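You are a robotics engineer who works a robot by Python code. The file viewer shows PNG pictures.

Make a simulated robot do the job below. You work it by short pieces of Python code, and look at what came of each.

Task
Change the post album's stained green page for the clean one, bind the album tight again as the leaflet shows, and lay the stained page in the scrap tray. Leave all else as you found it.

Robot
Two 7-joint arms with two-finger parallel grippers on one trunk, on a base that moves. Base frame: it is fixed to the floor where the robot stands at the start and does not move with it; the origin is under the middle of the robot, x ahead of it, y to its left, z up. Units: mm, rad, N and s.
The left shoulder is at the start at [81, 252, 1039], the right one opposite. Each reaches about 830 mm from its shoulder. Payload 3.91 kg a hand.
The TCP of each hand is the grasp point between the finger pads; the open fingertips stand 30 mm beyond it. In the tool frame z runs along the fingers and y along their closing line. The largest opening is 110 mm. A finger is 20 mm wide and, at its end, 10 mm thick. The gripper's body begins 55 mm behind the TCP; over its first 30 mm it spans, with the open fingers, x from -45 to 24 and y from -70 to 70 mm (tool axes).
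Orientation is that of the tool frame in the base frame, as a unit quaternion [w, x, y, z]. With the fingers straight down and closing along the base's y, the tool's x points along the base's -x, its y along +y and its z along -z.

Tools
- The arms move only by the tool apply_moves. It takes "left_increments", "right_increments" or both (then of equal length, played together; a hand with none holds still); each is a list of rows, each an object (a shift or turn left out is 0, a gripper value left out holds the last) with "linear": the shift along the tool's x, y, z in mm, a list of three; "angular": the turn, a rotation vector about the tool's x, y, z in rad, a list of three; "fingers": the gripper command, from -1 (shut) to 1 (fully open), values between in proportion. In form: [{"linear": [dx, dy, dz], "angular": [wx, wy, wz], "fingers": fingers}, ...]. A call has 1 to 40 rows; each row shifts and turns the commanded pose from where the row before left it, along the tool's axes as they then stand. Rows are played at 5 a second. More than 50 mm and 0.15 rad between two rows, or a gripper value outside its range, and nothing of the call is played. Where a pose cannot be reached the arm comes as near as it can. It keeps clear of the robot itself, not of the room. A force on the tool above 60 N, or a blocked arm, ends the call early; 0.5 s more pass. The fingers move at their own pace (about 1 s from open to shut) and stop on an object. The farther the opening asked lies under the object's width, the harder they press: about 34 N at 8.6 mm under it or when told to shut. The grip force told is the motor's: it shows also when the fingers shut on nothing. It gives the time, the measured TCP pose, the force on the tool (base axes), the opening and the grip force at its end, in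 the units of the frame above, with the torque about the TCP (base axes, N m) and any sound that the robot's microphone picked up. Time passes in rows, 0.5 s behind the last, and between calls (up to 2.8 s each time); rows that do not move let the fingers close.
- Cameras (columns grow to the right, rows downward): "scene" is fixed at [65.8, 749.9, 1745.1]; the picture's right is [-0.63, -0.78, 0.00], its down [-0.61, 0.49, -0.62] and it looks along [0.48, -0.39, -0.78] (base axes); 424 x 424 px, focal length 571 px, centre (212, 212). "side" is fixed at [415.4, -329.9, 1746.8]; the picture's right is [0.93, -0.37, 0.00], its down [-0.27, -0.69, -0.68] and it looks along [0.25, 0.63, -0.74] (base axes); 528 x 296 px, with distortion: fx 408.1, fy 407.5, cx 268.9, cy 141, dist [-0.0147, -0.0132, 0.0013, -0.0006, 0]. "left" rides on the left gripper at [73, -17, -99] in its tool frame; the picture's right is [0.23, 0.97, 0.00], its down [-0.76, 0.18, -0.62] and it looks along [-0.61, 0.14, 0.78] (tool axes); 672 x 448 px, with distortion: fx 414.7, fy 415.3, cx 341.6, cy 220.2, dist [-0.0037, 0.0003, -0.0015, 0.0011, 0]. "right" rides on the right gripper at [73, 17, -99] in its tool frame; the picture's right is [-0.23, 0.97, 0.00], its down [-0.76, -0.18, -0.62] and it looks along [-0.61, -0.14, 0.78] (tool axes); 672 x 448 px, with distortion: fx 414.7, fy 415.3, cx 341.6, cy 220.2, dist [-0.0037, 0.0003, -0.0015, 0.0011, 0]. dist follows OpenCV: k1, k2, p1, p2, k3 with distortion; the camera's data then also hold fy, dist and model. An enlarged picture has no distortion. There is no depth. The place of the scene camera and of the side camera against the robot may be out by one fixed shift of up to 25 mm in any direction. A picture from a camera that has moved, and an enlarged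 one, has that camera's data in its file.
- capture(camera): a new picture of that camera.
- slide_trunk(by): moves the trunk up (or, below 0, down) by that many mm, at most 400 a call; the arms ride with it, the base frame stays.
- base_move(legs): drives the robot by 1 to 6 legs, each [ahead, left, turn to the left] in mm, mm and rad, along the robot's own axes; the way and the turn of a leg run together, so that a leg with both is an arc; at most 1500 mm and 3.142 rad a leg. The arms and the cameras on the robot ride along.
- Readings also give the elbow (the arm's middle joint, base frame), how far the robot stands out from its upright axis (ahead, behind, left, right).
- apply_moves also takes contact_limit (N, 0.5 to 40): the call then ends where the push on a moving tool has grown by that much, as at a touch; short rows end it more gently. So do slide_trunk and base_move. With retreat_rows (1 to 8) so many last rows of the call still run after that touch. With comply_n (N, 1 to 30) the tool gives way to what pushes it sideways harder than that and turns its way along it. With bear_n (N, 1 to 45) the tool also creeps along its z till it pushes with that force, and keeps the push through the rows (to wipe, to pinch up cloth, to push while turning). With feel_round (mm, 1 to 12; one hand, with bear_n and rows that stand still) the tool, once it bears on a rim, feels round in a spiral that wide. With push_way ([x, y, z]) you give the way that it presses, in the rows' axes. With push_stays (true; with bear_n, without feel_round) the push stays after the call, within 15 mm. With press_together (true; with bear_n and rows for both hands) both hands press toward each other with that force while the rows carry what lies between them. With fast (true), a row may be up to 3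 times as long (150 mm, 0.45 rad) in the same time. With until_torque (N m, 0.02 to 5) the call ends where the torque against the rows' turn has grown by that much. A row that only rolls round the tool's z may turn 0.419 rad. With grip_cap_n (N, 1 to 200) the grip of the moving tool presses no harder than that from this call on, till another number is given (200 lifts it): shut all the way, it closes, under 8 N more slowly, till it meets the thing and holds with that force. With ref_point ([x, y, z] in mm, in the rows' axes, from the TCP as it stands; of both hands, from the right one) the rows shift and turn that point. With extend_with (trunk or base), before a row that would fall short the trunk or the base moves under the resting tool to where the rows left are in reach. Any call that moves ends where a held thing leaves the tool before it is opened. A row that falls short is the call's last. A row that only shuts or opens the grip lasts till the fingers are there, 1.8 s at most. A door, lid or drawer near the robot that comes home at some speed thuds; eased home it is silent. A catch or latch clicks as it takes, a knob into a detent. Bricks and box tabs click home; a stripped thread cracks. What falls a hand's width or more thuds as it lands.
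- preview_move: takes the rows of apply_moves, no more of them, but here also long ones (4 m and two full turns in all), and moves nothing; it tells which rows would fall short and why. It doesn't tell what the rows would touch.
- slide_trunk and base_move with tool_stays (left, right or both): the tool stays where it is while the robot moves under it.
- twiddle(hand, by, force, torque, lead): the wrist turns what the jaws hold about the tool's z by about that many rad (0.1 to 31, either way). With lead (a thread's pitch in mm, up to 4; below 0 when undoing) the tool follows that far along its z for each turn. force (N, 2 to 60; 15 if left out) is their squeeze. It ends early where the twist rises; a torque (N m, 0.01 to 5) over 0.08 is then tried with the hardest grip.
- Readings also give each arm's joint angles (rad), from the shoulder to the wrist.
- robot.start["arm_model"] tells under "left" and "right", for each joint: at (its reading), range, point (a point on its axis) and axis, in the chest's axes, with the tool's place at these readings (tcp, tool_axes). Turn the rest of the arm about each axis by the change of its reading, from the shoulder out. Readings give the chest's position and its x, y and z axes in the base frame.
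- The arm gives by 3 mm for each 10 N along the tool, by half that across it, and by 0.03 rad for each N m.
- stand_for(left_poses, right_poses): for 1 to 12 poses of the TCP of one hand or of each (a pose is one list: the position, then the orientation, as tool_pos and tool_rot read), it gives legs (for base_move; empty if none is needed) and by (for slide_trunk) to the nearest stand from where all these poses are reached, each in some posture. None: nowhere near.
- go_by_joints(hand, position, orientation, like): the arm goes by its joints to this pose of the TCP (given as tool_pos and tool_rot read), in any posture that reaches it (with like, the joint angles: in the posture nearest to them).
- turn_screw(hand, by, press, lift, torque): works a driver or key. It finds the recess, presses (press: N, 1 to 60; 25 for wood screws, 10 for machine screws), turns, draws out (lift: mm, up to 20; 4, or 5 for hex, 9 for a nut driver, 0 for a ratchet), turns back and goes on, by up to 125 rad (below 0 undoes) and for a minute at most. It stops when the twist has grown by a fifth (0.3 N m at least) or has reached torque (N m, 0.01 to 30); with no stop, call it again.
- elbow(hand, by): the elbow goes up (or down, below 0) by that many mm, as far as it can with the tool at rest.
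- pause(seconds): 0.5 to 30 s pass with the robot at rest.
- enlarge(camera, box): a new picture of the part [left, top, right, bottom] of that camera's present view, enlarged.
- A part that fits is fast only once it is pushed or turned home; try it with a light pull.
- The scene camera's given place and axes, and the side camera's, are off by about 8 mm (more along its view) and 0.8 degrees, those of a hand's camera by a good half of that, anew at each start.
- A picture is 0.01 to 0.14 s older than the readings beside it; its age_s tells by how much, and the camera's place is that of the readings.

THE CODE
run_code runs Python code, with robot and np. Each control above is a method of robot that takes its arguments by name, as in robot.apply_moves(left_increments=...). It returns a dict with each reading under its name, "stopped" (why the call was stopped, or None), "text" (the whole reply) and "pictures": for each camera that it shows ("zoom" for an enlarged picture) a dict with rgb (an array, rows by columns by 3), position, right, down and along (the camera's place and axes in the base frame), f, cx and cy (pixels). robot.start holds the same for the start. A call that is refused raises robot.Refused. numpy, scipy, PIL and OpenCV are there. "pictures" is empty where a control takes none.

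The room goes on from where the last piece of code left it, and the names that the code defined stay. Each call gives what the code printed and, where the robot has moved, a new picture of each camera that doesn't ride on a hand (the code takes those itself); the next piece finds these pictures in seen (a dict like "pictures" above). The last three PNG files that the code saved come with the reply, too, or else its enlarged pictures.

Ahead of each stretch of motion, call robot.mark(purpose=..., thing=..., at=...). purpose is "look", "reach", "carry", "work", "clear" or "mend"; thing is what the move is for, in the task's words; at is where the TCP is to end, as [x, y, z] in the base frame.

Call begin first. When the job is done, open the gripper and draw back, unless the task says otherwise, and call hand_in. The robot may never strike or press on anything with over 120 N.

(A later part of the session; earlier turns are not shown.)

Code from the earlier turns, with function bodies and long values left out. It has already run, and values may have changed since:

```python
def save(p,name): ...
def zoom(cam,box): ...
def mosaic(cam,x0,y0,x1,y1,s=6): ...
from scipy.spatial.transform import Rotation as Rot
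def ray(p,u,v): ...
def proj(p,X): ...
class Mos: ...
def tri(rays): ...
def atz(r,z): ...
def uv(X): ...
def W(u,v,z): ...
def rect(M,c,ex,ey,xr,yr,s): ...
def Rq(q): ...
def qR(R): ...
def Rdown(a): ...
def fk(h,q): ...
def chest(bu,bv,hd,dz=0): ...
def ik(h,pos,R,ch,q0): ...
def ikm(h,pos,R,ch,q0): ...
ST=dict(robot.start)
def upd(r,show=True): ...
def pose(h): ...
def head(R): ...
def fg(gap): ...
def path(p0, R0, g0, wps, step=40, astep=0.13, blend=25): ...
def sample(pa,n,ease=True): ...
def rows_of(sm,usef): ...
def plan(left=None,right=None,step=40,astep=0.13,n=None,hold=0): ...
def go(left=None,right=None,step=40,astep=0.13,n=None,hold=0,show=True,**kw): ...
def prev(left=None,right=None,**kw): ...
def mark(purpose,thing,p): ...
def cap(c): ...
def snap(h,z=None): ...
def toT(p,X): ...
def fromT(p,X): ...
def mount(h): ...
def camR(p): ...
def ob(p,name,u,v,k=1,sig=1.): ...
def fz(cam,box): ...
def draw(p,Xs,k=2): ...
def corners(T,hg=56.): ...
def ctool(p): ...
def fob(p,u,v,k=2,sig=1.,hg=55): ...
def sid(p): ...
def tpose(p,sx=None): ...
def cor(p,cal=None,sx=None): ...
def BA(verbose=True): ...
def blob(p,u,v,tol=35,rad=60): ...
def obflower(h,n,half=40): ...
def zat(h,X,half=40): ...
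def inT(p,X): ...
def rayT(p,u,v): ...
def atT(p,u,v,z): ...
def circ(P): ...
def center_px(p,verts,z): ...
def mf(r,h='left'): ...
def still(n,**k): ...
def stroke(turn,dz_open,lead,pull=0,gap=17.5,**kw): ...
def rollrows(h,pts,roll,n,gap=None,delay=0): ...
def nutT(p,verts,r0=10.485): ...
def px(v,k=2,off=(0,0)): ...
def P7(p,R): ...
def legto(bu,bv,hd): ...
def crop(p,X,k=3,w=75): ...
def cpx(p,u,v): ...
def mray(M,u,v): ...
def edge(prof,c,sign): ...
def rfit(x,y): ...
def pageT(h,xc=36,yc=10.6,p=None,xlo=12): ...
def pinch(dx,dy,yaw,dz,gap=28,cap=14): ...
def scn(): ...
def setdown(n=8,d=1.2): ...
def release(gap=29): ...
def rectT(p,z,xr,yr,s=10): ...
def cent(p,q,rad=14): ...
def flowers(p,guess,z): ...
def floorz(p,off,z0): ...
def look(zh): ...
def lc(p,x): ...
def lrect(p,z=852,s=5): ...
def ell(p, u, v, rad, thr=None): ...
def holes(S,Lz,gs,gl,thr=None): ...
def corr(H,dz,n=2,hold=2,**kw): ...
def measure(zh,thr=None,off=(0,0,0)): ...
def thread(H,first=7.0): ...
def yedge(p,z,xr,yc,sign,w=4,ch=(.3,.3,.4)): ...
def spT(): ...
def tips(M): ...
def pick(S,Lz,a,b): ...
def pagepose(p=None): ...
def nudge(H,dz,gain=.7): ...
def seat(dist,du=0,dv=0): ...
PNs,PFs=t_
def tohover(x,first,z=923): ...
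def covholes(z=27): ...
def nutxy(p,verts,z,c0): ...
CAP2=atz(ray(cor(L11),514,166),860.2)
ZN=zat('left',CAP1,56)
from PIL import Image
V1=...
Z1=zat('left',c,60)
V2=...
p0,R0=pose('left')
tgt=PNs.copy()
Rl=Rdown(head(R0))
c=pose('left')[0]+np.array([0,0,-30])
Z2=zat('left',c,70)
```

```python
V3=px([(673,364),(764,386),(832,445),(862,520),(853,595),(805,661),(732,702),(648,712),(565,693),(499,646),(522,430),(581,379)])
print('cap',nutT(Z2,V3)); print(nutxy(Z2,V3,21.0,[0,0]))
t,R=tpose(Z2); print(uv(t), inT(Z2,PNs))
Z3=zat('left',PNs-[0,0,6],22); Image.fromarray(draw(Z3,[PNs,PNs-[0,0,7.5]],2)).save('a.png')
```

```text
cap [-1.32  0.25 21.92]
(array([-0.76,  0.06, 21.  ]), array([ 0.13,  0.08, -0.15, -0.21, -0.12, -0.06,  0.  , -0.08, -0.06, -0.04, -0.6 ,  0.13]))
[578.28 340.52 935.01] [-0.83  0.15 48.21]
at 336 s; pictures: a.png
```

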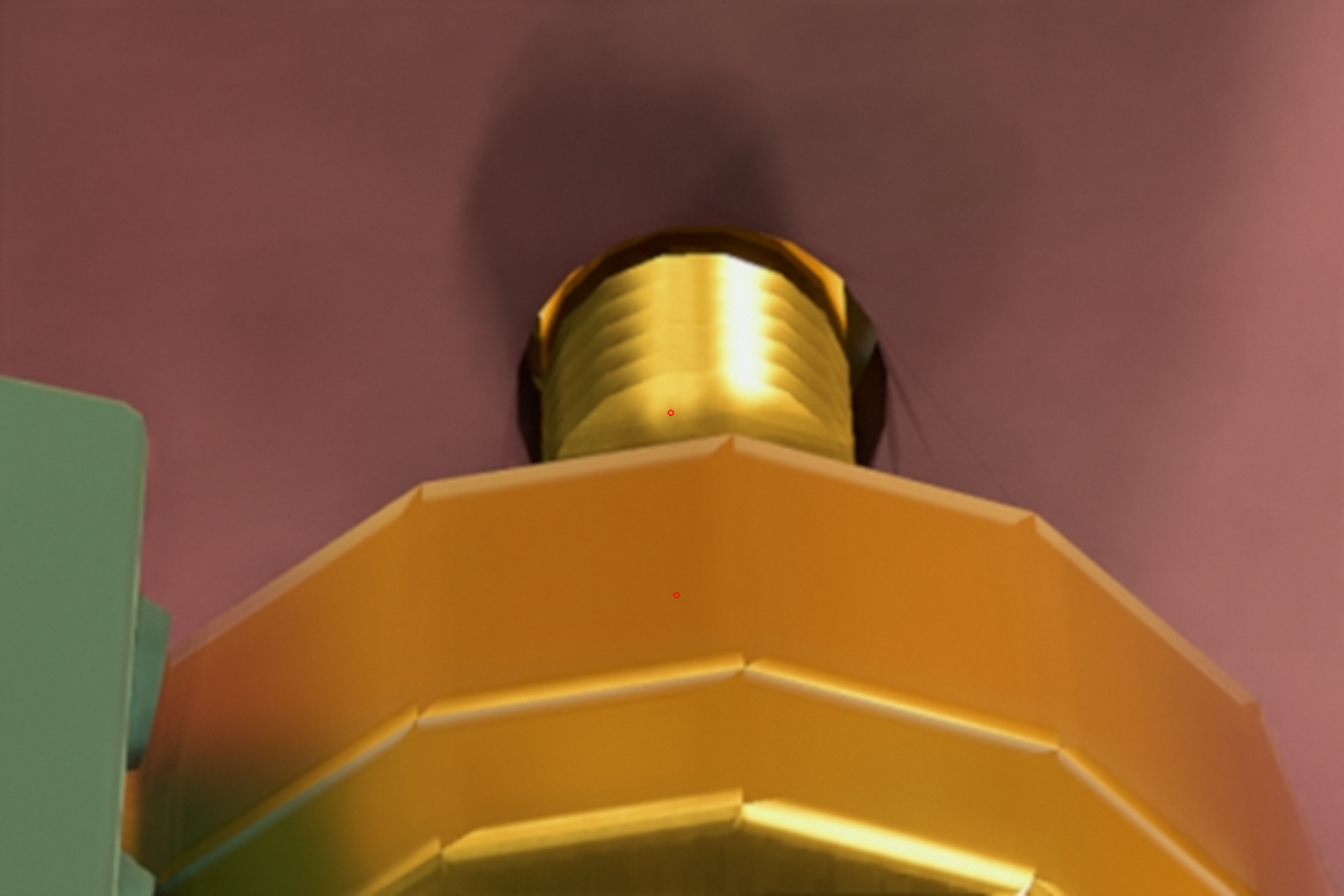

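```python
zc=935.3-879.3
for zz in (zc-0.7,zc,zc+0.7):
    P=np.array([atT(Z3,u,v,zz) for u,v in px([(517,385),(540,312),(580,268),(660,230),(730,226),(790,243),(845,283),(877,330),(888,390),(872,455),(527,455)])]); print(zz,circ(P))
# post silhouette
print([atT(Z3,u,v,zc-1.5) for u,v in px([(541,440),(854,440)])])
```

```text
55.3 (array([-0.19,  0.63]), np.float64(3.5671666489821594))
56.0 (array([-0.52,  0.73]), np.float64(3.583884142124756))
56.7 (array([-0.85,  0.82]), np.float64(3.600601635267344))
[array([-1.39, -2.27, 54.5 ]), array([-0.02,  3.58, 54.5 ])]
at 336 s; pictures: none, as the robot has not moved
```

```python
p0,R0=pose('left')
mark('carry','album screw cap',np.r_[p0[:2],915])
rows=[{'linear':[0.35,0.55,5]},{'linear':[0,0,6]},{'linear':[0,0,4]}]+[{'linear':[0,0,1.5]}]*2+[{'linear':[0,0,1]}]*5+still(2)
r=upd(robot.apply_moves(left_increments=rows,contact_limit=3.5))
print(mf(r))
c=pose('left')[0]+np.array([0,0,-26])
Z4=zat('left',c,70); Image.fromarray(draw(Z4,[],2)).save('a.png')
```

```text
t 338.1 stopped: stopped in row 8 (left hand): the force on the tool changed by as much as was asked; the commanded pose now lies on the row's line, as far along as the tool got
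  left [578.11 340.68 916.  ] a=-93.11 tilt [-0.06  0.1 ] F [ 1.58  0.82 -1.4 ] T [0.03, -0.03, -0.01] gap 21.0 grip 14.3
  right [618.56 164.42 909.4 ] a=-0.40 tilt [0.02 0.11] F [-0.12 -0.27 11.2 ] T [-0.02, 0.01, 0.01] gap 8.9 grip 0.1
   ["left joints allow a turn about the tool's z of: [5.934, -0.175]", "stopped in row 8 (left hand): the force on the tool changed by as much as was asked; the commanded pose now lies on the row's line, as far along as the tool got"]
[ 1.58  0.82 -1.4 ]
at 338 s; pictures: scene, side, a.png
```

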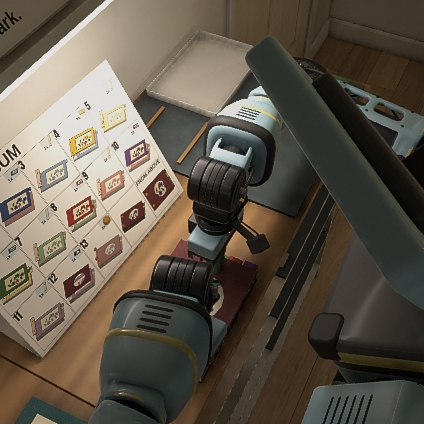

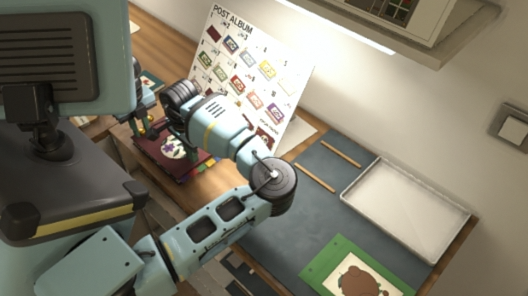

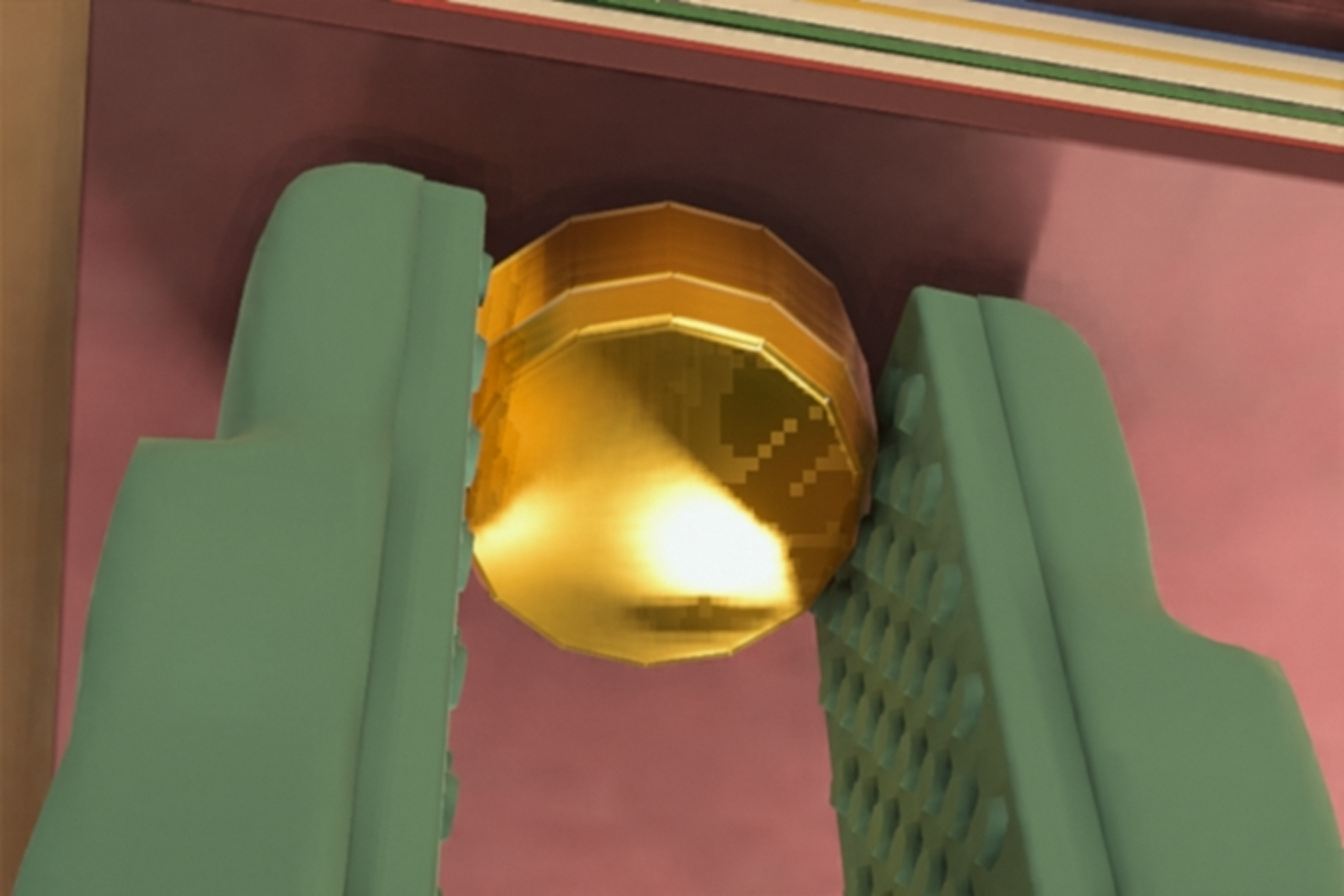

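```python
mark('work','album screw cap',np.r_[pose('left')[0][:2],914.5])
rows=still(2)+[{'angular':[0,0,0.40]}]*14+still(3)
try:
    r=upd(robot.apply_moves(left_increments=rows,bear_n=4,until_torque=0.15,ref_point=[-0.6,0.1,0]))
except robot.Refused as e:
    print('refused',e)
    r=upd(robot.apply_moves(left_increments=rows,bear_n=4,until_torque=0.15))
print(mf(r),ST['left_joint angles'])
c=pose('left')[0]+np.array([0,0,-26])
Z5=zat('left',c,70); Image.fromarray(draw(Z5,[],2)).save('a.png')
```

```text
t 343.2 stopped: None
  left [577.79 340.94 914.5 ] a=-54.10 tilt [0.16 0.02] F [1.42 1.44 4.4 ] T [-0.01, -0.03, 0.01] gap 21.0 grip 14.5
  right [618.48 164.24 909.4 ] a=-0.29 tilt [0.02 0.11] F [-1.53 -2.16 10.8 ] T [0.0, 0.04, 0.05] gap 8.9 grip 0.0
   ["left joints allow a turn about the tool's z of: [0.349, -5.76]"]
[1.59 0.88 4.04] [-0.545, 2.349, 1.312, 2.262, -1.299, 1.426, -2.704]
at 343 s; pictures: scene, side, a.png
```

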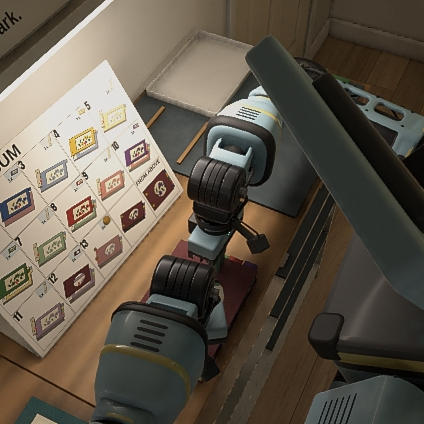

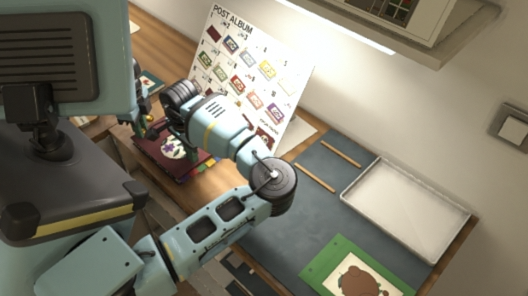

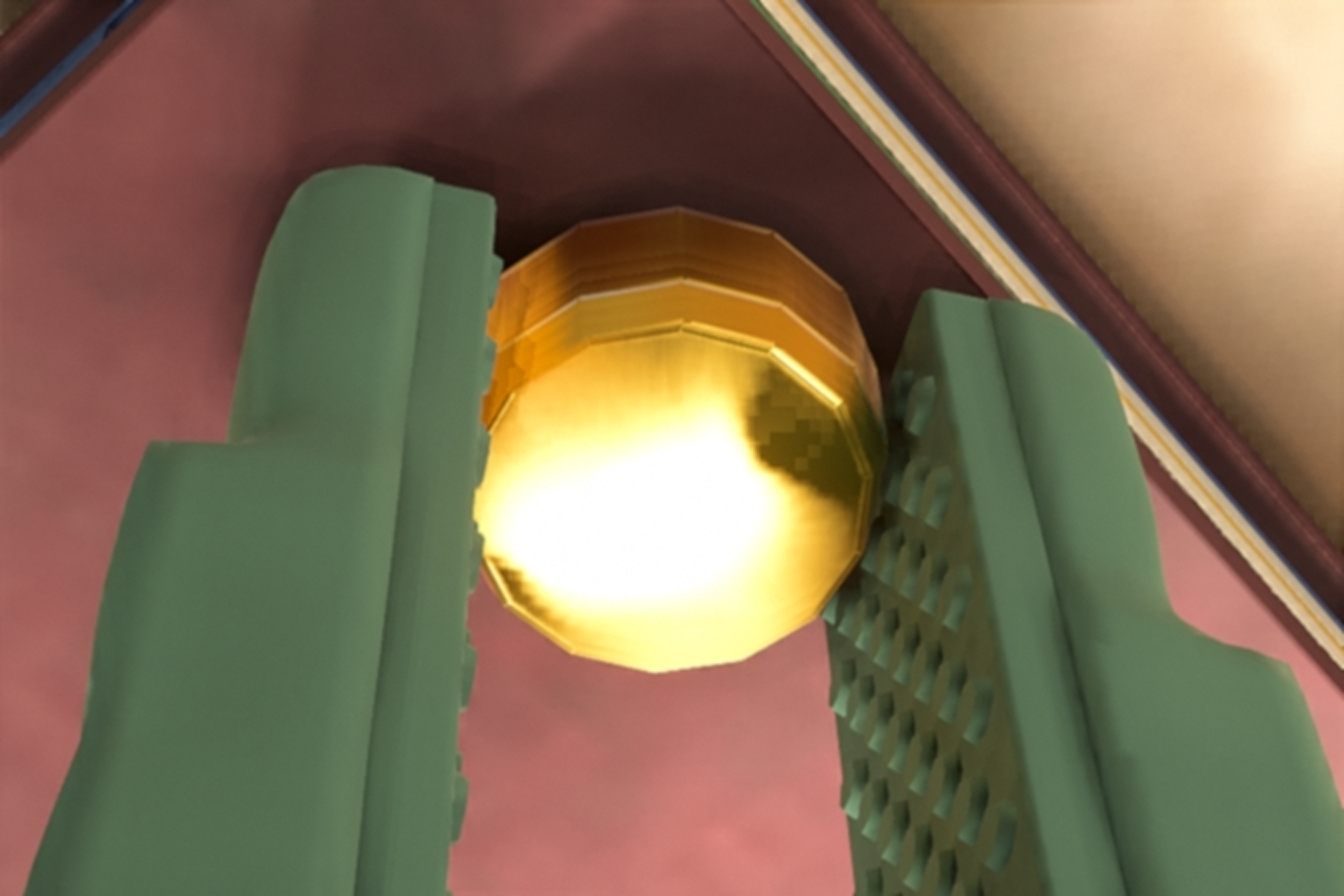

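```python
r=upd(robot.apply_moves(left_increments=[{'linear':[0,0,-2.0]}]+still(4)))
print(mf(r))
```

```text
t 344.3 stopped: None
  left [577.7  340.98 914.6 ] a=-53.96 tilt [0.32 0.03] F [ 2.07 -0.28  0.1 ] T [-0.02, -0.03, -0.03] gap 21.0 grip 14.2
  right [618.43 164.37 909.4 ] a=-0.29 tilt [-0.09  0.14] F [-1.06 -0.4  11.  ] T [0.0, 0.03, 0.1] gap 8.9 grip 0.0
   ["left joints allow a turn about the tool's z of: [0.349, -5.76]"]
[ 2.02  0.42 -0.22]
at 344 s; pictures: scene, side
```

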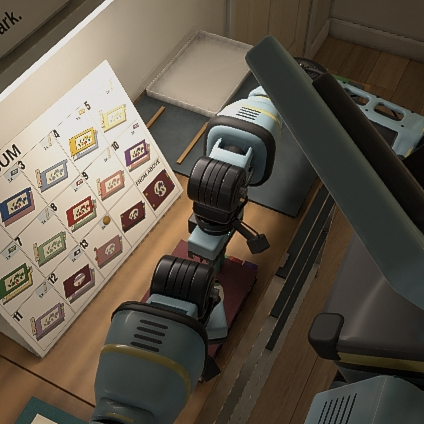

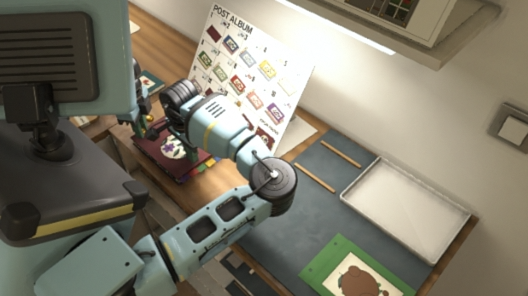

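```python
r=upd(robot.apply_moves(left_increments=[{'linear':[0,0,-1.1]}]+still(4)))
print(mf(r))
```

```text
t 345.4 stopped: None
  left [577.96 341.08 914.6 ] a=-53.96 tilt [ 0.25 -0.06] F [-0.48 -1.54 -3.7 ] T [-0.02, 0.0, -0.04] gap 21.0 grip 14.3
  right [618.47 164.46 909.4 ] a=-0.29 tilt [0.02 0.11] F [-0.35 -0.28 10.1 ] T [0.02, 0.01, 0.02] gap 8.9 grip 0.1
   ["left joints allow a turn about the tool's z of: [0.349, -5.76]"]
[-0.99 -1.19 -3.66]
at 345 s; pictures: scene, side
```

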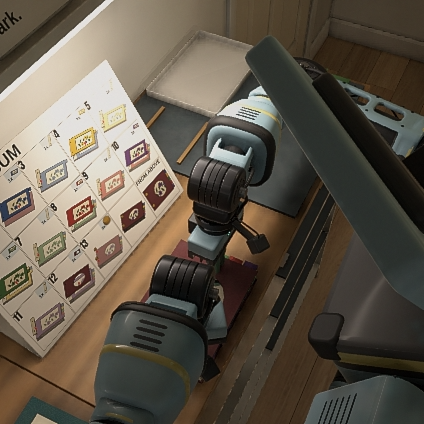

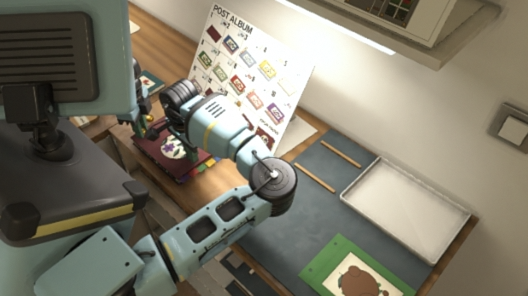

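```python
def rep(r):
    print(r['time'],r['stopped'],'mean F',mf(r),'T',r['left_ft_torque'],uv(r['left_tool_pos']),'gap',r['left_finger_gap'],'q7',r['left_joint angles'][6],'a %.1f'%head(pose('left')[1]),'RF',mf(r,'right'),[l for l in r['text'].split('\n') if 'sound' in l or 'hear' in l])
def regrip(turn,shift=(0,0,0),gap=17.5):
    n=int(np.ceil(abs(turn)/.41))
    rows=[{'fingers':fg(31)},{'linear':[shift[0],shift[1],0],'angular':[0,0,-0.14]}]+[{'angular':[0,0,-(turn-.14)/n],'linear':[0,0,shift[2]/n]}]*n+[{'linear':[0,0,0]}]+[{'fingers':fg(gap)}]
    return rows
def turnrows(turn,lead=1.0,per=.41):
    n=int(np.ceil(abs(turn)/per)); return [{'angular':[0,0,turn/n],'linear':[0,0,lead*turn/(2*np.pi)/n]}]*n
mark('work','album screw cap',np.r_[pose('left')[0][:2],912.8])
r=upd(robot.apply_moves(left_increments=regrip(5.5,(-0.55,0.1,1.1))+turnrows(5.5)+still(2)),False); rep(r)
r=upd(robot.apply_moves(left_increments=regrip(5.5)+turnrows(5.5)+still(3)),False); rep(r)
c=pose('left')[0]+np.array([0,0,-26])
Z5=zat('left',c,70); Image.fromarray(draw(Z5,[],2)).save('a.png')
```

```text
353.6 None mean F [ 1.64 -0.39  1.96] T [-0.01, 0.01, -0.02] [578.31 340.38 913.  ] gap 21.5 q7 -2.681 a -54.1 RF [-0.95  0.53 10.5 ] []
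361.4 None mean F [1.03 0.09 2.15] T [-0.01, 0.02, 0.02] [577.55 340.17 911.5 ] gap 21.8 q7 -2.677 a -54.0 RF [-0.86 -0.02  9.18] []
at 361 s; pictures: scene, side, a.png
```

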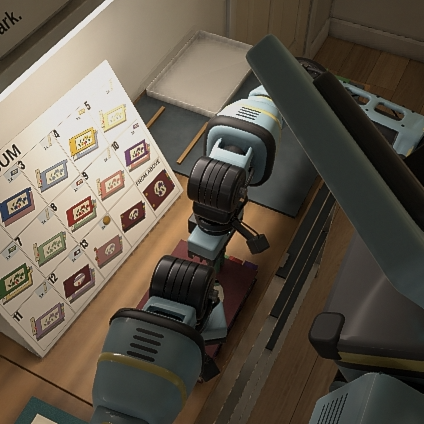

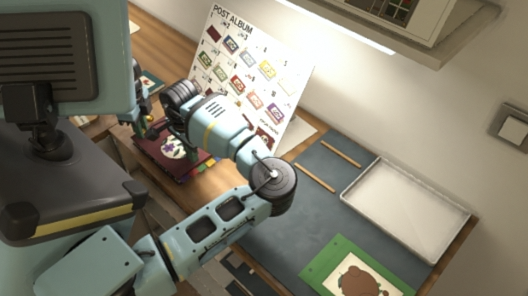

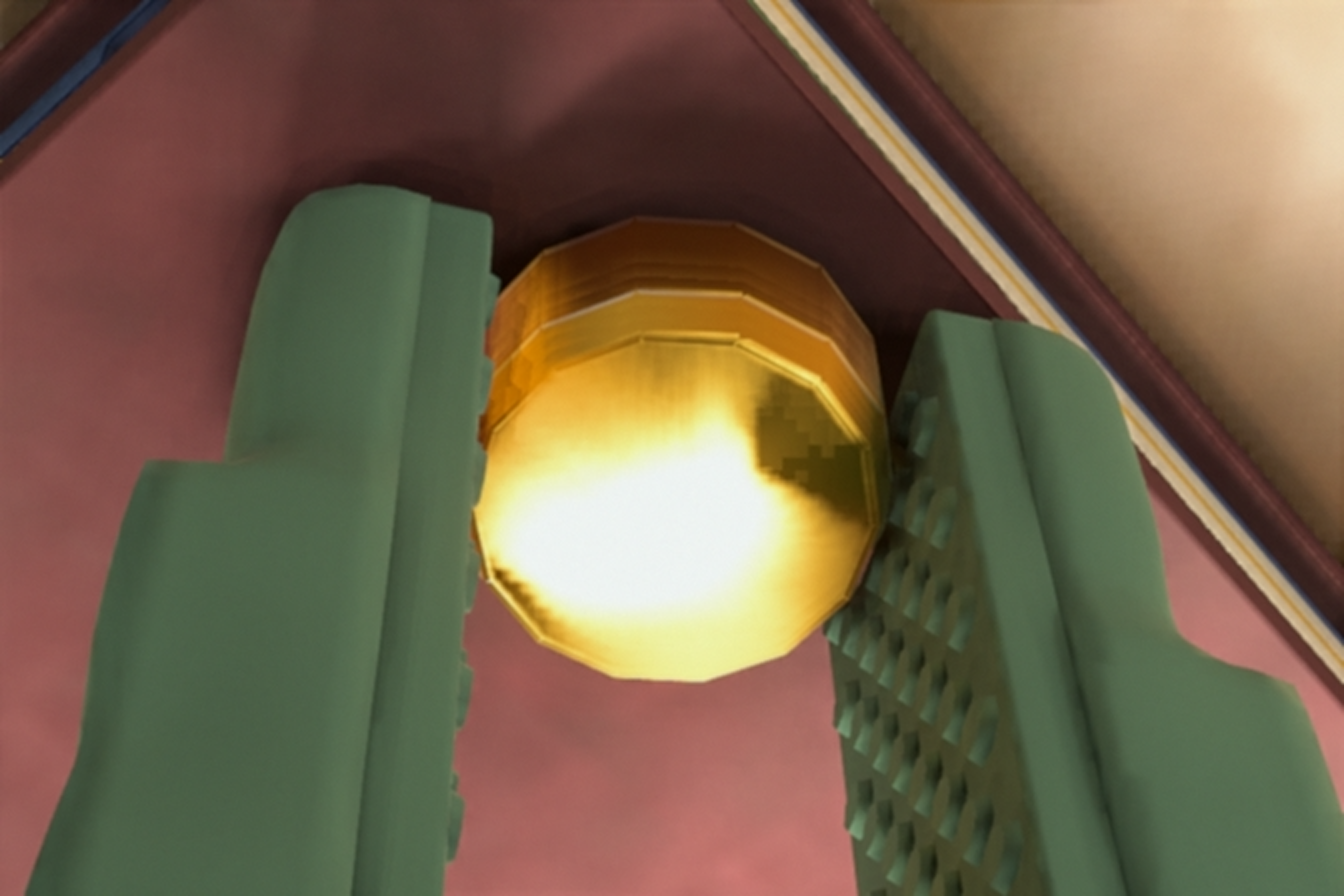

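```python
V4=px([(640,334),(736,335),(818,375),(870,441),(880,522),(850,598),(787,655),(704,682),(615,678),(541,644),(487,580),(473,508),(552,375)])
print(nutT(Z5,V4))
Zs=zat('side',PNs,14); Image.fromarray(draw(Zs,[],2)).save('a.png')
pr=snap('right'); Image.fromarray(draw(pr,[PNs,PFs],2)).save('b.png')
```

```text
[ 0.24  0.13 20.17]
at 361 s; pictures: a.png, b.png
```

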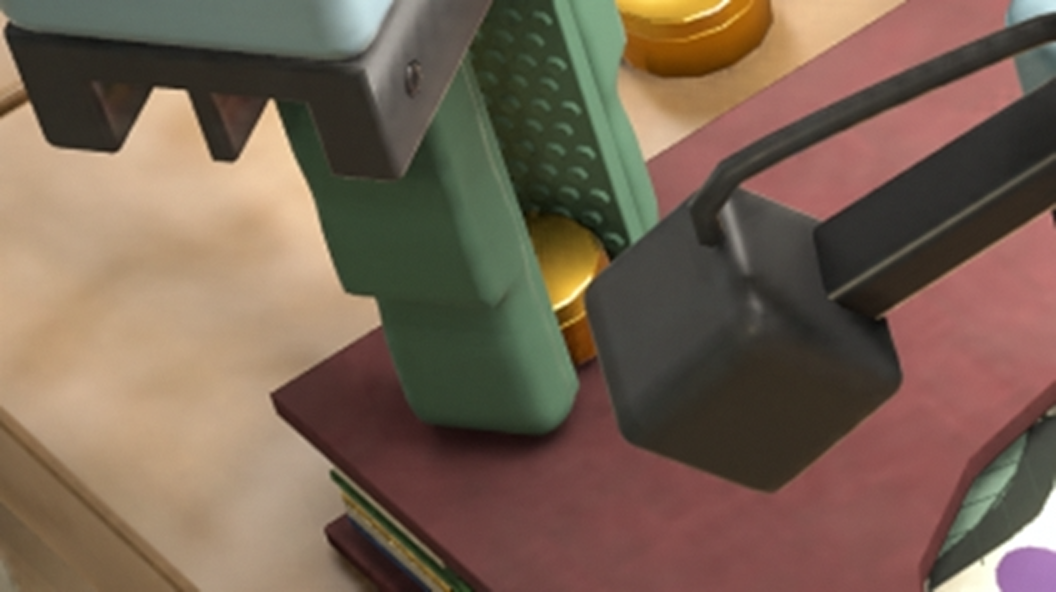

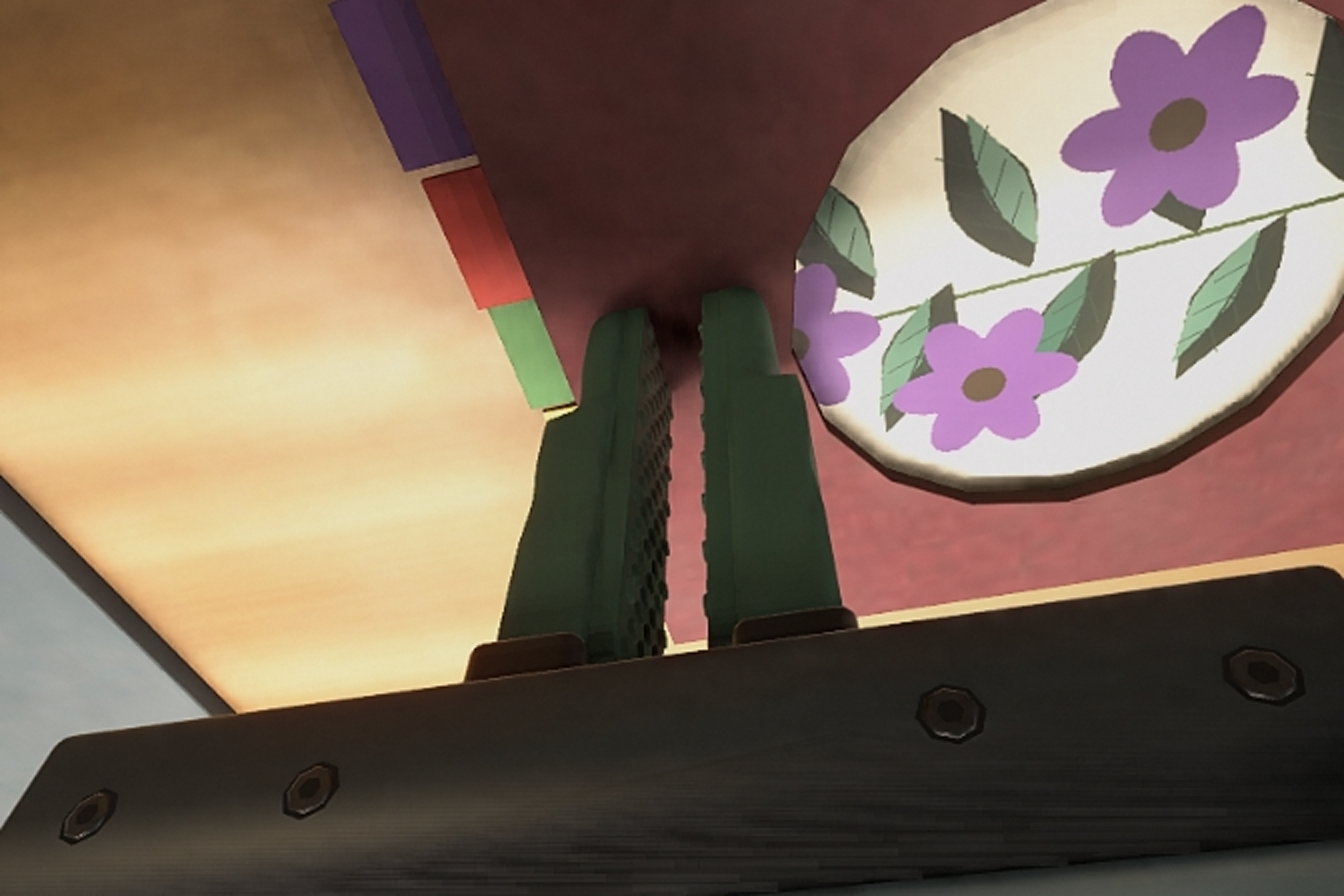

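```python
mark('work','album screw cap',np.r_[pose('left')[0][:2],910.8])
r=upd(robot.apply_moves(left_increments=regrip(5.5,(0,0,-0.9))),False); rep(r)
r=upd(robot.apply_moves(left_increments=turnrows(5.5)+still(2),until_torque=0.12),False); rep(r)
if r['stopped'] is None:
    r=upd(robot.apply_moves(left_increments=regrip(5.5,(0,0,0))),False); rep(r)
    r=upd(robot.apply_moves(left_increments=turnrows(5.5)+still(2),until_torque=0.12),False); rep(r)
c=pose('left')[0]+np.array([0,0,-26])
Z5=zat('left',c,70); Image.fromarray(draw(Z5,[],2)).save('a.png')
```

```text
366.0 None mean F [-0.11 -0.59  0.06] T [0.03, -0.06, -0.06] [578.31 340.15 913.5 ] gap 21.4 q7 2.721 a -98.4 RF [-0.4  -0.74 10.33] []
369.3 None mean F [0.82 0.51 2.03] T [-0.03, 0.01, -0.04] [578.86 341.11 911.8 ] gap 21.3 q7 -2.674 a -53.7 RF [-0.01  0.82 10.1 ] []
373.8 None mean F [ 0.19 -0.16 -0.17] T [0.0, -0.01, 0.02] [577.62 339.59 911.6 ] gap 21.3 q7 2.728 a -98.8 RF [-0.55 -0.66 10.63] []
376.1 stopped in row 9 (left hand): the torque grew by the amount asked; the commanded pose is now the measured one mean F [ 0.78 -0.46  0.9 ] T [0.03, -0.06, -0.15] [577.49 339.54 911.3 ] gap 21.3 q7 -0.188 a 90.2 RF [0.69 0.56 9.8 ] []
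at 376 s; pictures: scene, side, a.png
```

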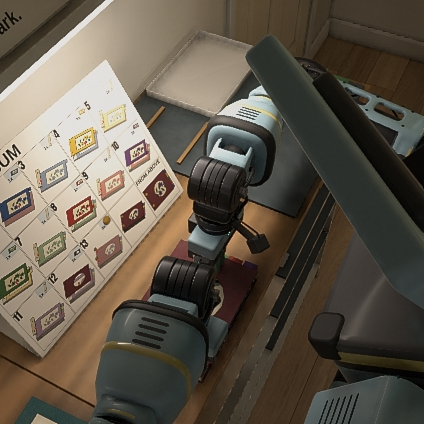

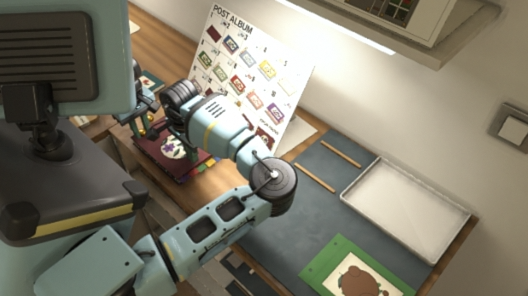

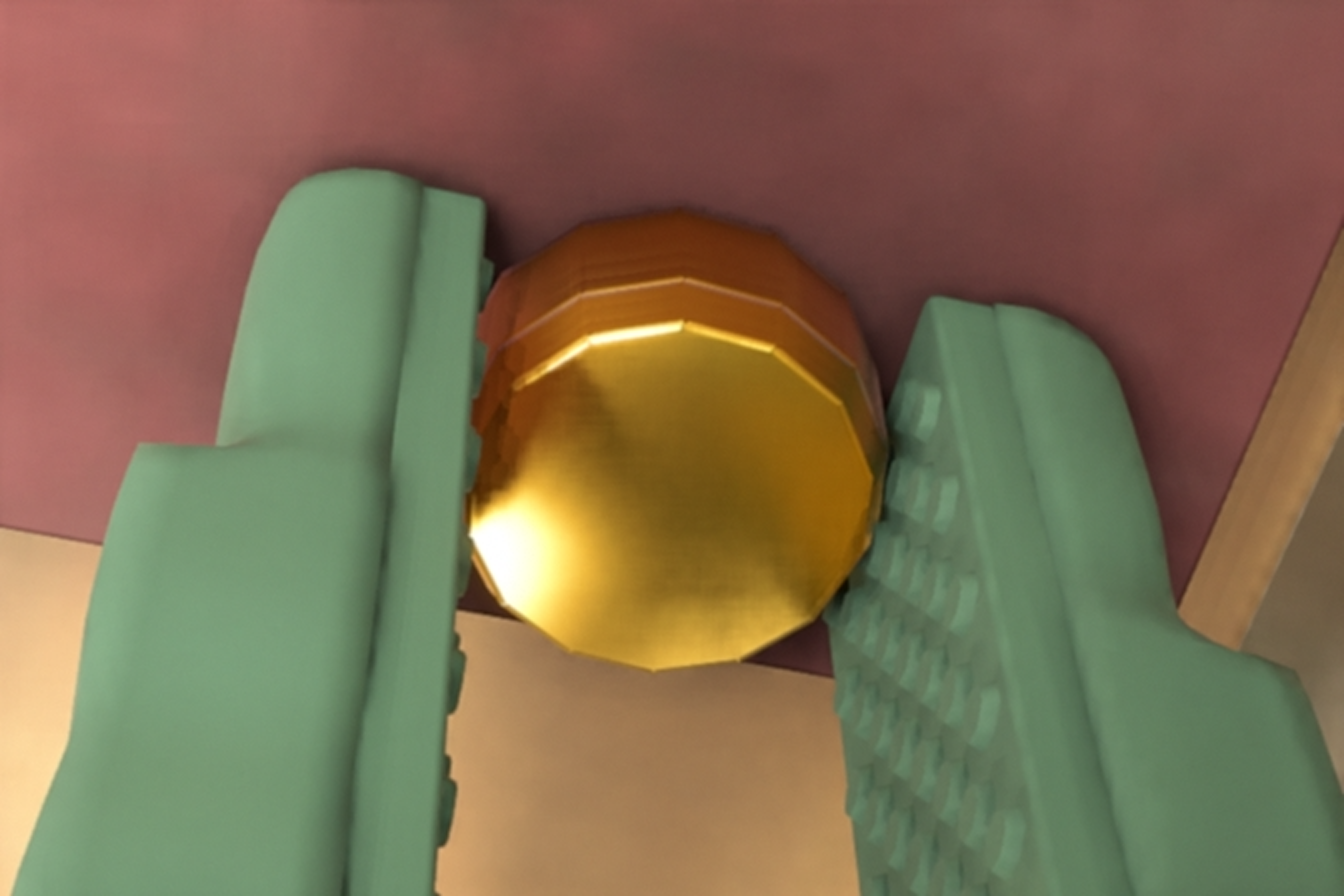

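```python
print(r['text'])
r=upd(robot.apply_moves(left_increments=[{'fingers':fg(10)}]+[{'angular':[0,0,0.04]}]*3+still(3)),False); rep(r)
print([ (k,v) for k,v in r.items() if 'torque' in k])
```

```text
time: 376.1
left_tool_pos: [386.6, 547.1, 911.3]
left_tool_rot: [-0.003, 0.841, -0.541, 0.001]
left_contact_force: [0.9, -0.1, 0.9]
left_ft_torque: [0.03, -0.06, -0.15]
left_finger_gap: 21.3
left_grip_force: 14.6
left_joint angles: [-0.518, 2.361, 1.267, 2.264, -1.299, 1.395, -0.188]
left_elbow: [188.5, 778.7, 1146.0]
right_tool_pos: [497.5, 403.9, 910.1]
right_tool_rot: [0.001, -0.207, 0.978, 0.001]
right_contact_force: [0.4, 0.8, 9.8]
right_still pressing with: 10
right_ft_torque: [0.03, -0.01, 0.04]
right_finger_gap: 8.5
right_grip_force: 0.2
right_joint angles: [2.178, 0.265, -1.412, 1.866, -1.503, 1.719, -1.499]
right_elbow: [612.4, 120.8, 1050.9]
left joints allow a turn about the tool's z of: [2.793, -3.316]
trunk travel left (down, up): [-298.0, 217.0]
robot x, y, heading: [112.1, 224.0, 0.451]
stands out: [487.0, 316.0, 537.0, 367.0]
chest position: [166.5, 250.5, 1051.6]
chest axes: [[0.7495, 0.3646, -0.5525], [-0.4375, 0.8992, -0.0001], [0.4968, 0.2418, 0.8335]]
stopped in row 9 (left hand): the torque grew by the amount asked; the commanded pose is now the measured one
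377.8 None mean F [1.65 0.45 0.25] T [0.03, -0.03, 0.34] [577.44 339.67 911.3 ] gap 20.8 q7 -0.291 a 84.1 RF [-0.6  -0.66 10.85] []
[('left_ft_torque', [0.03, -0.03, 0.34]), ('right_ft_torque', [0.05, 0.03, 0.03])]
at 378 s; pictures: scene, side
```

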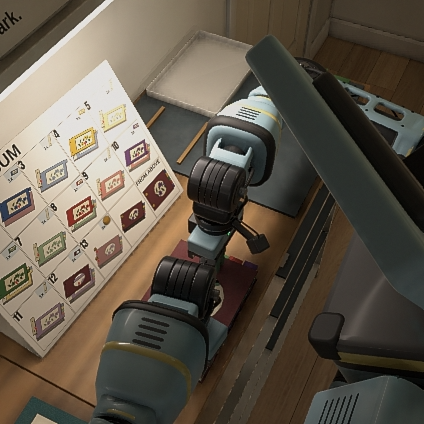

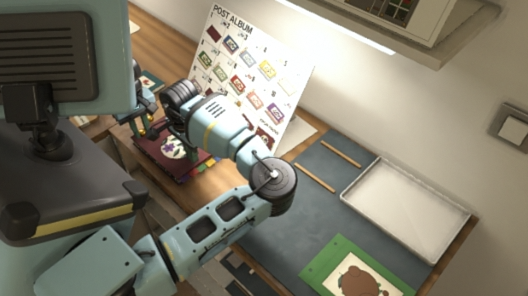

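```python
print(nutT(Z5,px([(684,321),(774,344),(843,403),(875,474),(866,552),(818,618),(742,661),(654,670),(571,651),(503,604),(470,535),(519,385),(590,337)])))
c=pose('left')[0]+np.array([0,0,-26])
Z6=zat('left',c,70); Image.fromarray(draw(Z6,[],2)).save('a.png')
Zs=zat('side',PNs,14); Image.fromarray(draw(Zs,[],2)).save('b.png')
p=snap('left'); Image.fromarray(draw(p,[PFs],2)).save('c.png')
```

```text
[-0.3   0.09 20.54]
at 378 s; pictures: a.png, b.png, c.png
```

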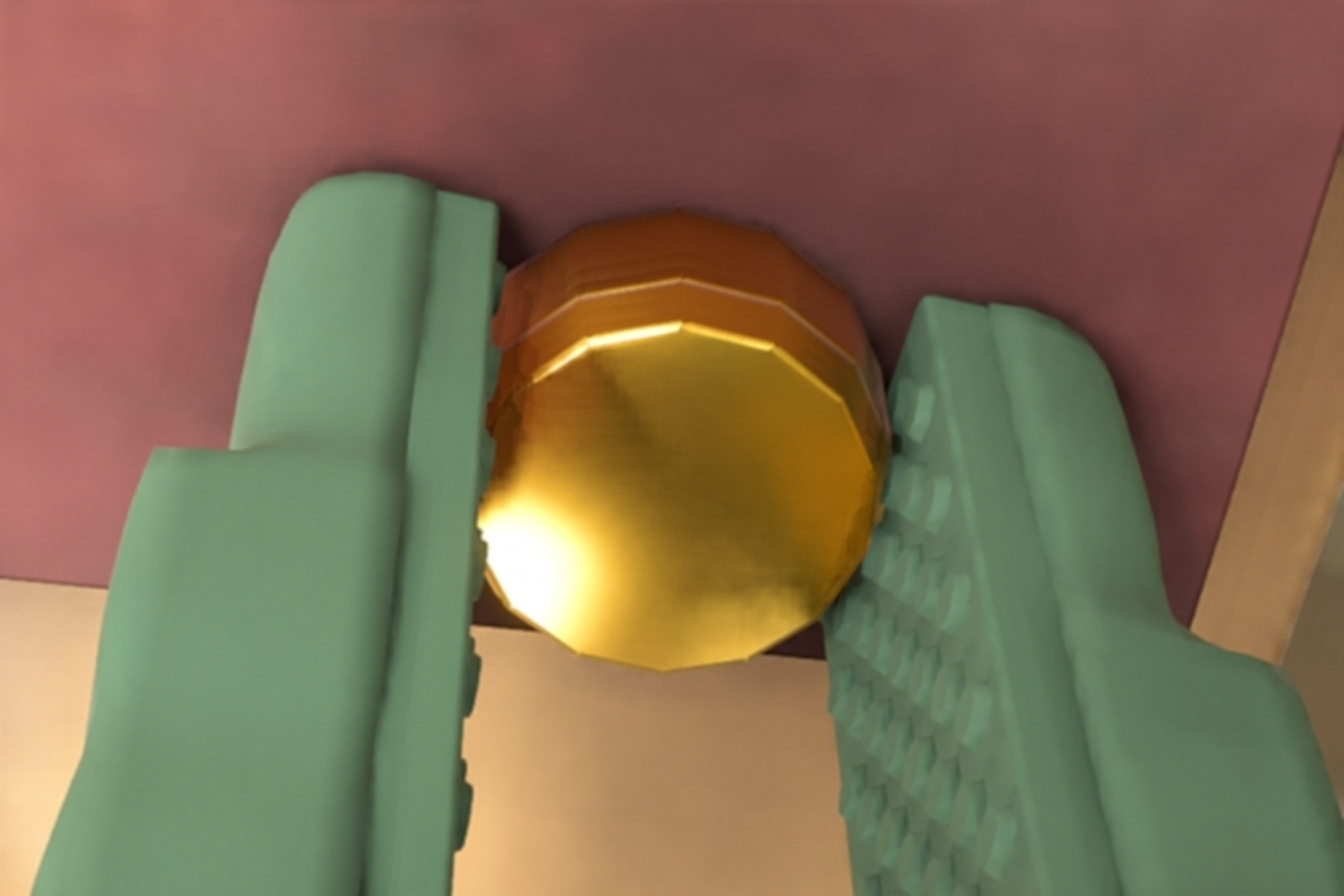

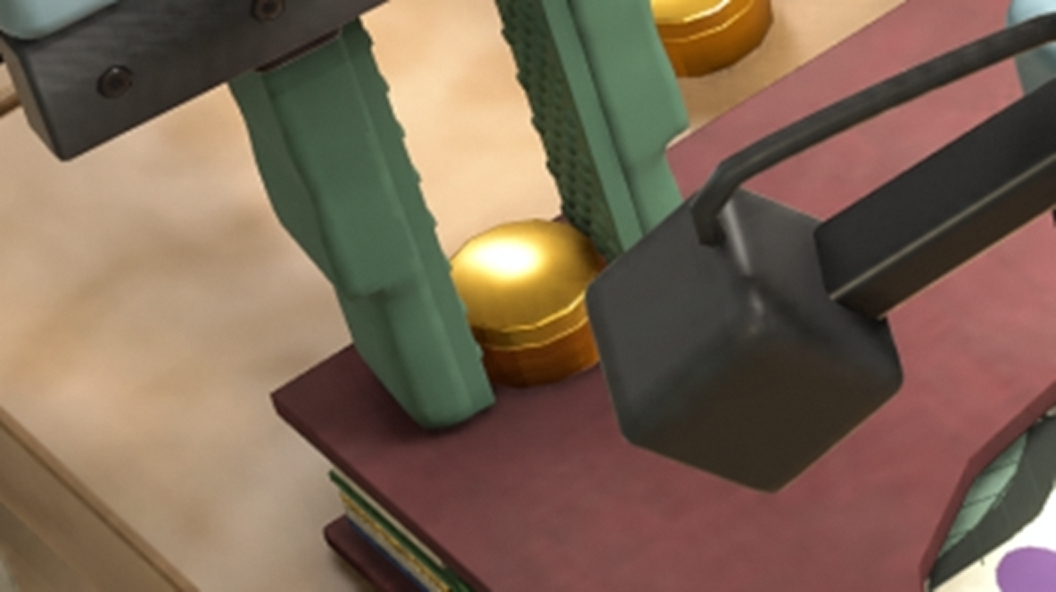

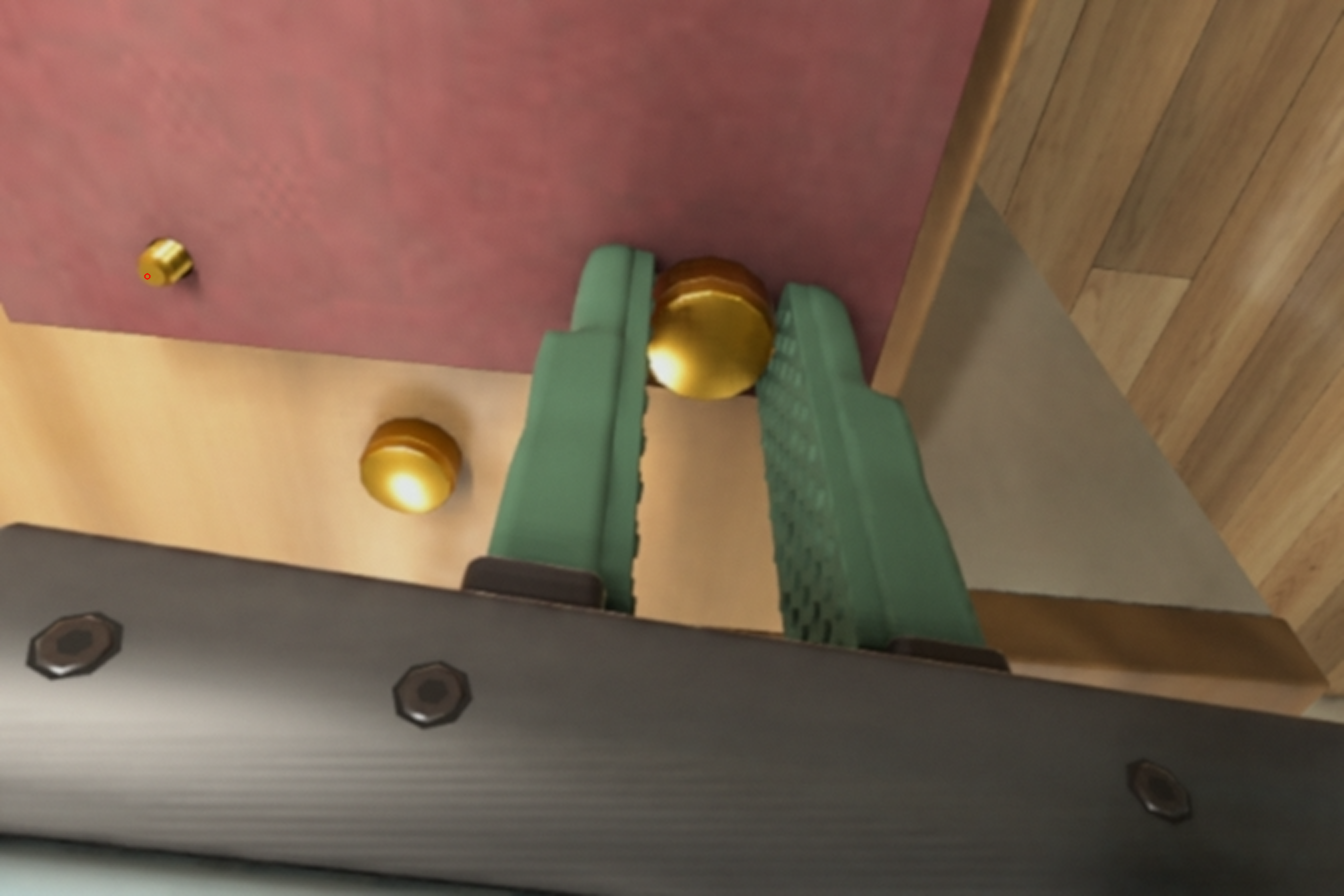

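```python
p0,R0=pose('left')
mark('clear','album screw cap',p0+[0,0,14])
r=upd(robot.apply_moves(left_increments=[{'fingers':fg(32)},{'linear':[0,0,-6]},{'linear':[0,0,-8]}]),False)
p0,R0=pose('left')
tg=CAP2.copy(); tg[2]=900
mark('reach','second album screw cap',tg)
mid=(p0+tg)/2; mid[2]=932
late=p0+(tg-p0)*0.9; late[2]=922
rows=rollrows('left',[p0+[0,0,5],mid,late,tg],-2.98,10,gap=32)+still(1)
print(robot.preview_move(left_increments=rows)['text'])
r=upd(robot.apply_moves(left_increments=rows,fast=True)); print(ST['left_joint angles'])
Z7=zat('left',CAP2,60); Image.fromarray(draw(Z7,[CAP2],2)).save('a.png')
```

```text
every row is in reach
t 382.2 stopped: None
  left [640.09 403.11 899.6 ] a=-105.79 tilt [ 0.05 -0.1 ] F [ 0.54 -0.02  1.2 ] T [-0.01, 0.01, -0.02] gap 31.9 grip 0.0
  right [619.81 163.53 910.2 ] a=-0.40 tilt [0.02 0.11] F [ 0.14 -0.17  9.7 ] T [0.05, -0.03, 0.05] gap 8.5 grip 0.0
   ["left joints allow a turn about the tool's z of: [5.411, -0.698]"]
[-0.309, 2.328, 0.913, 2.075, -1.23, 1.251, 2.323]
at 382 s; pictures: scene, side, a.png
```

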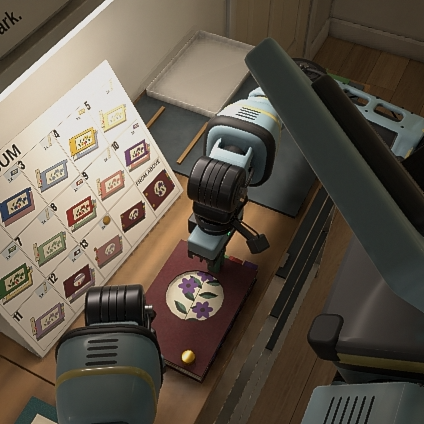

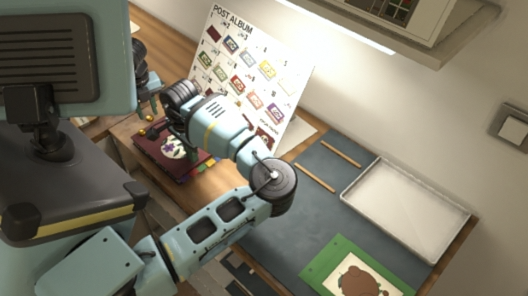

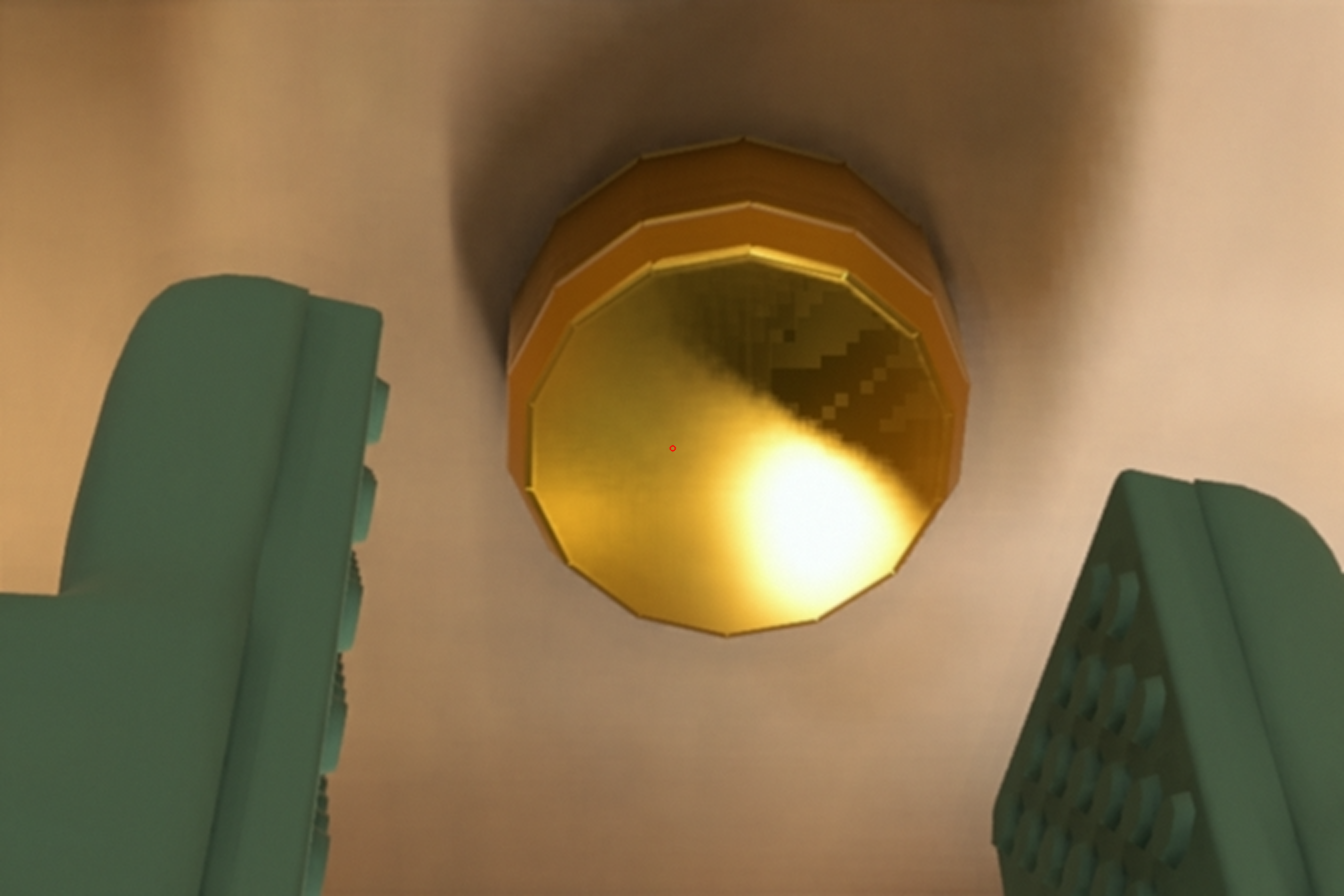

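```python
V5=px([(750,248),(848,272),(919,334),(951,416),(943,502),(894,574),(818,621),(727,635),(639,617),(568,564),(528,489),(529,405),(573,323),(651,263)])
c1=nutT(Z7,V5); c2,_=nutxy(Z7,V5,39.6,[0,0]); print(c1,c2)
off=(c1+c2)/2
p0,R0=pose('left')
Rn=R0@Rot.from_rotvec([0,0,-0.25]).as_matrix()
a=p0+R0@np.array([off[0],off[1],5]); tgt=p0+R0@np.array([off[0],off[1],0]); tgt[2]=881.3
mark('reach','second album screw cap',tgt)
r=go(left=[(a,Rn,30),(tgt,Rn,29)],step=7,hold=1,contact_limit=8)
c=pose('left')[0]+np.array([0,0,-21])
Z8=zat('left',c,60); Image.fromarray(draw(Z8,[],2)).save('a.png')
```

```text
[ 0.97  1.51 40.68] [ 1.53  1.34 39.6 ]
t 383.8 stopped: None
  left [640.02 406.1  880.2 ] a=-91.62 tilt [0.1  0.06] F [-0.33  0.48  0.3 ] T [-0.02, 0.01, -0.01] gap 30.0 grip 0.0
  right [619.8  163.75 910.1 ] a=-0.40 tilt [0.02 0.11] F [-0.64 -0.7  10.4 ] T [-0.02, 0.01, 0.04] gap 8.5 grip 0.0
   ["left joints allow a turn about the tool's z of: [5.585, -0.524]"]
at 384 s; pictures: scene, side, a.png
```

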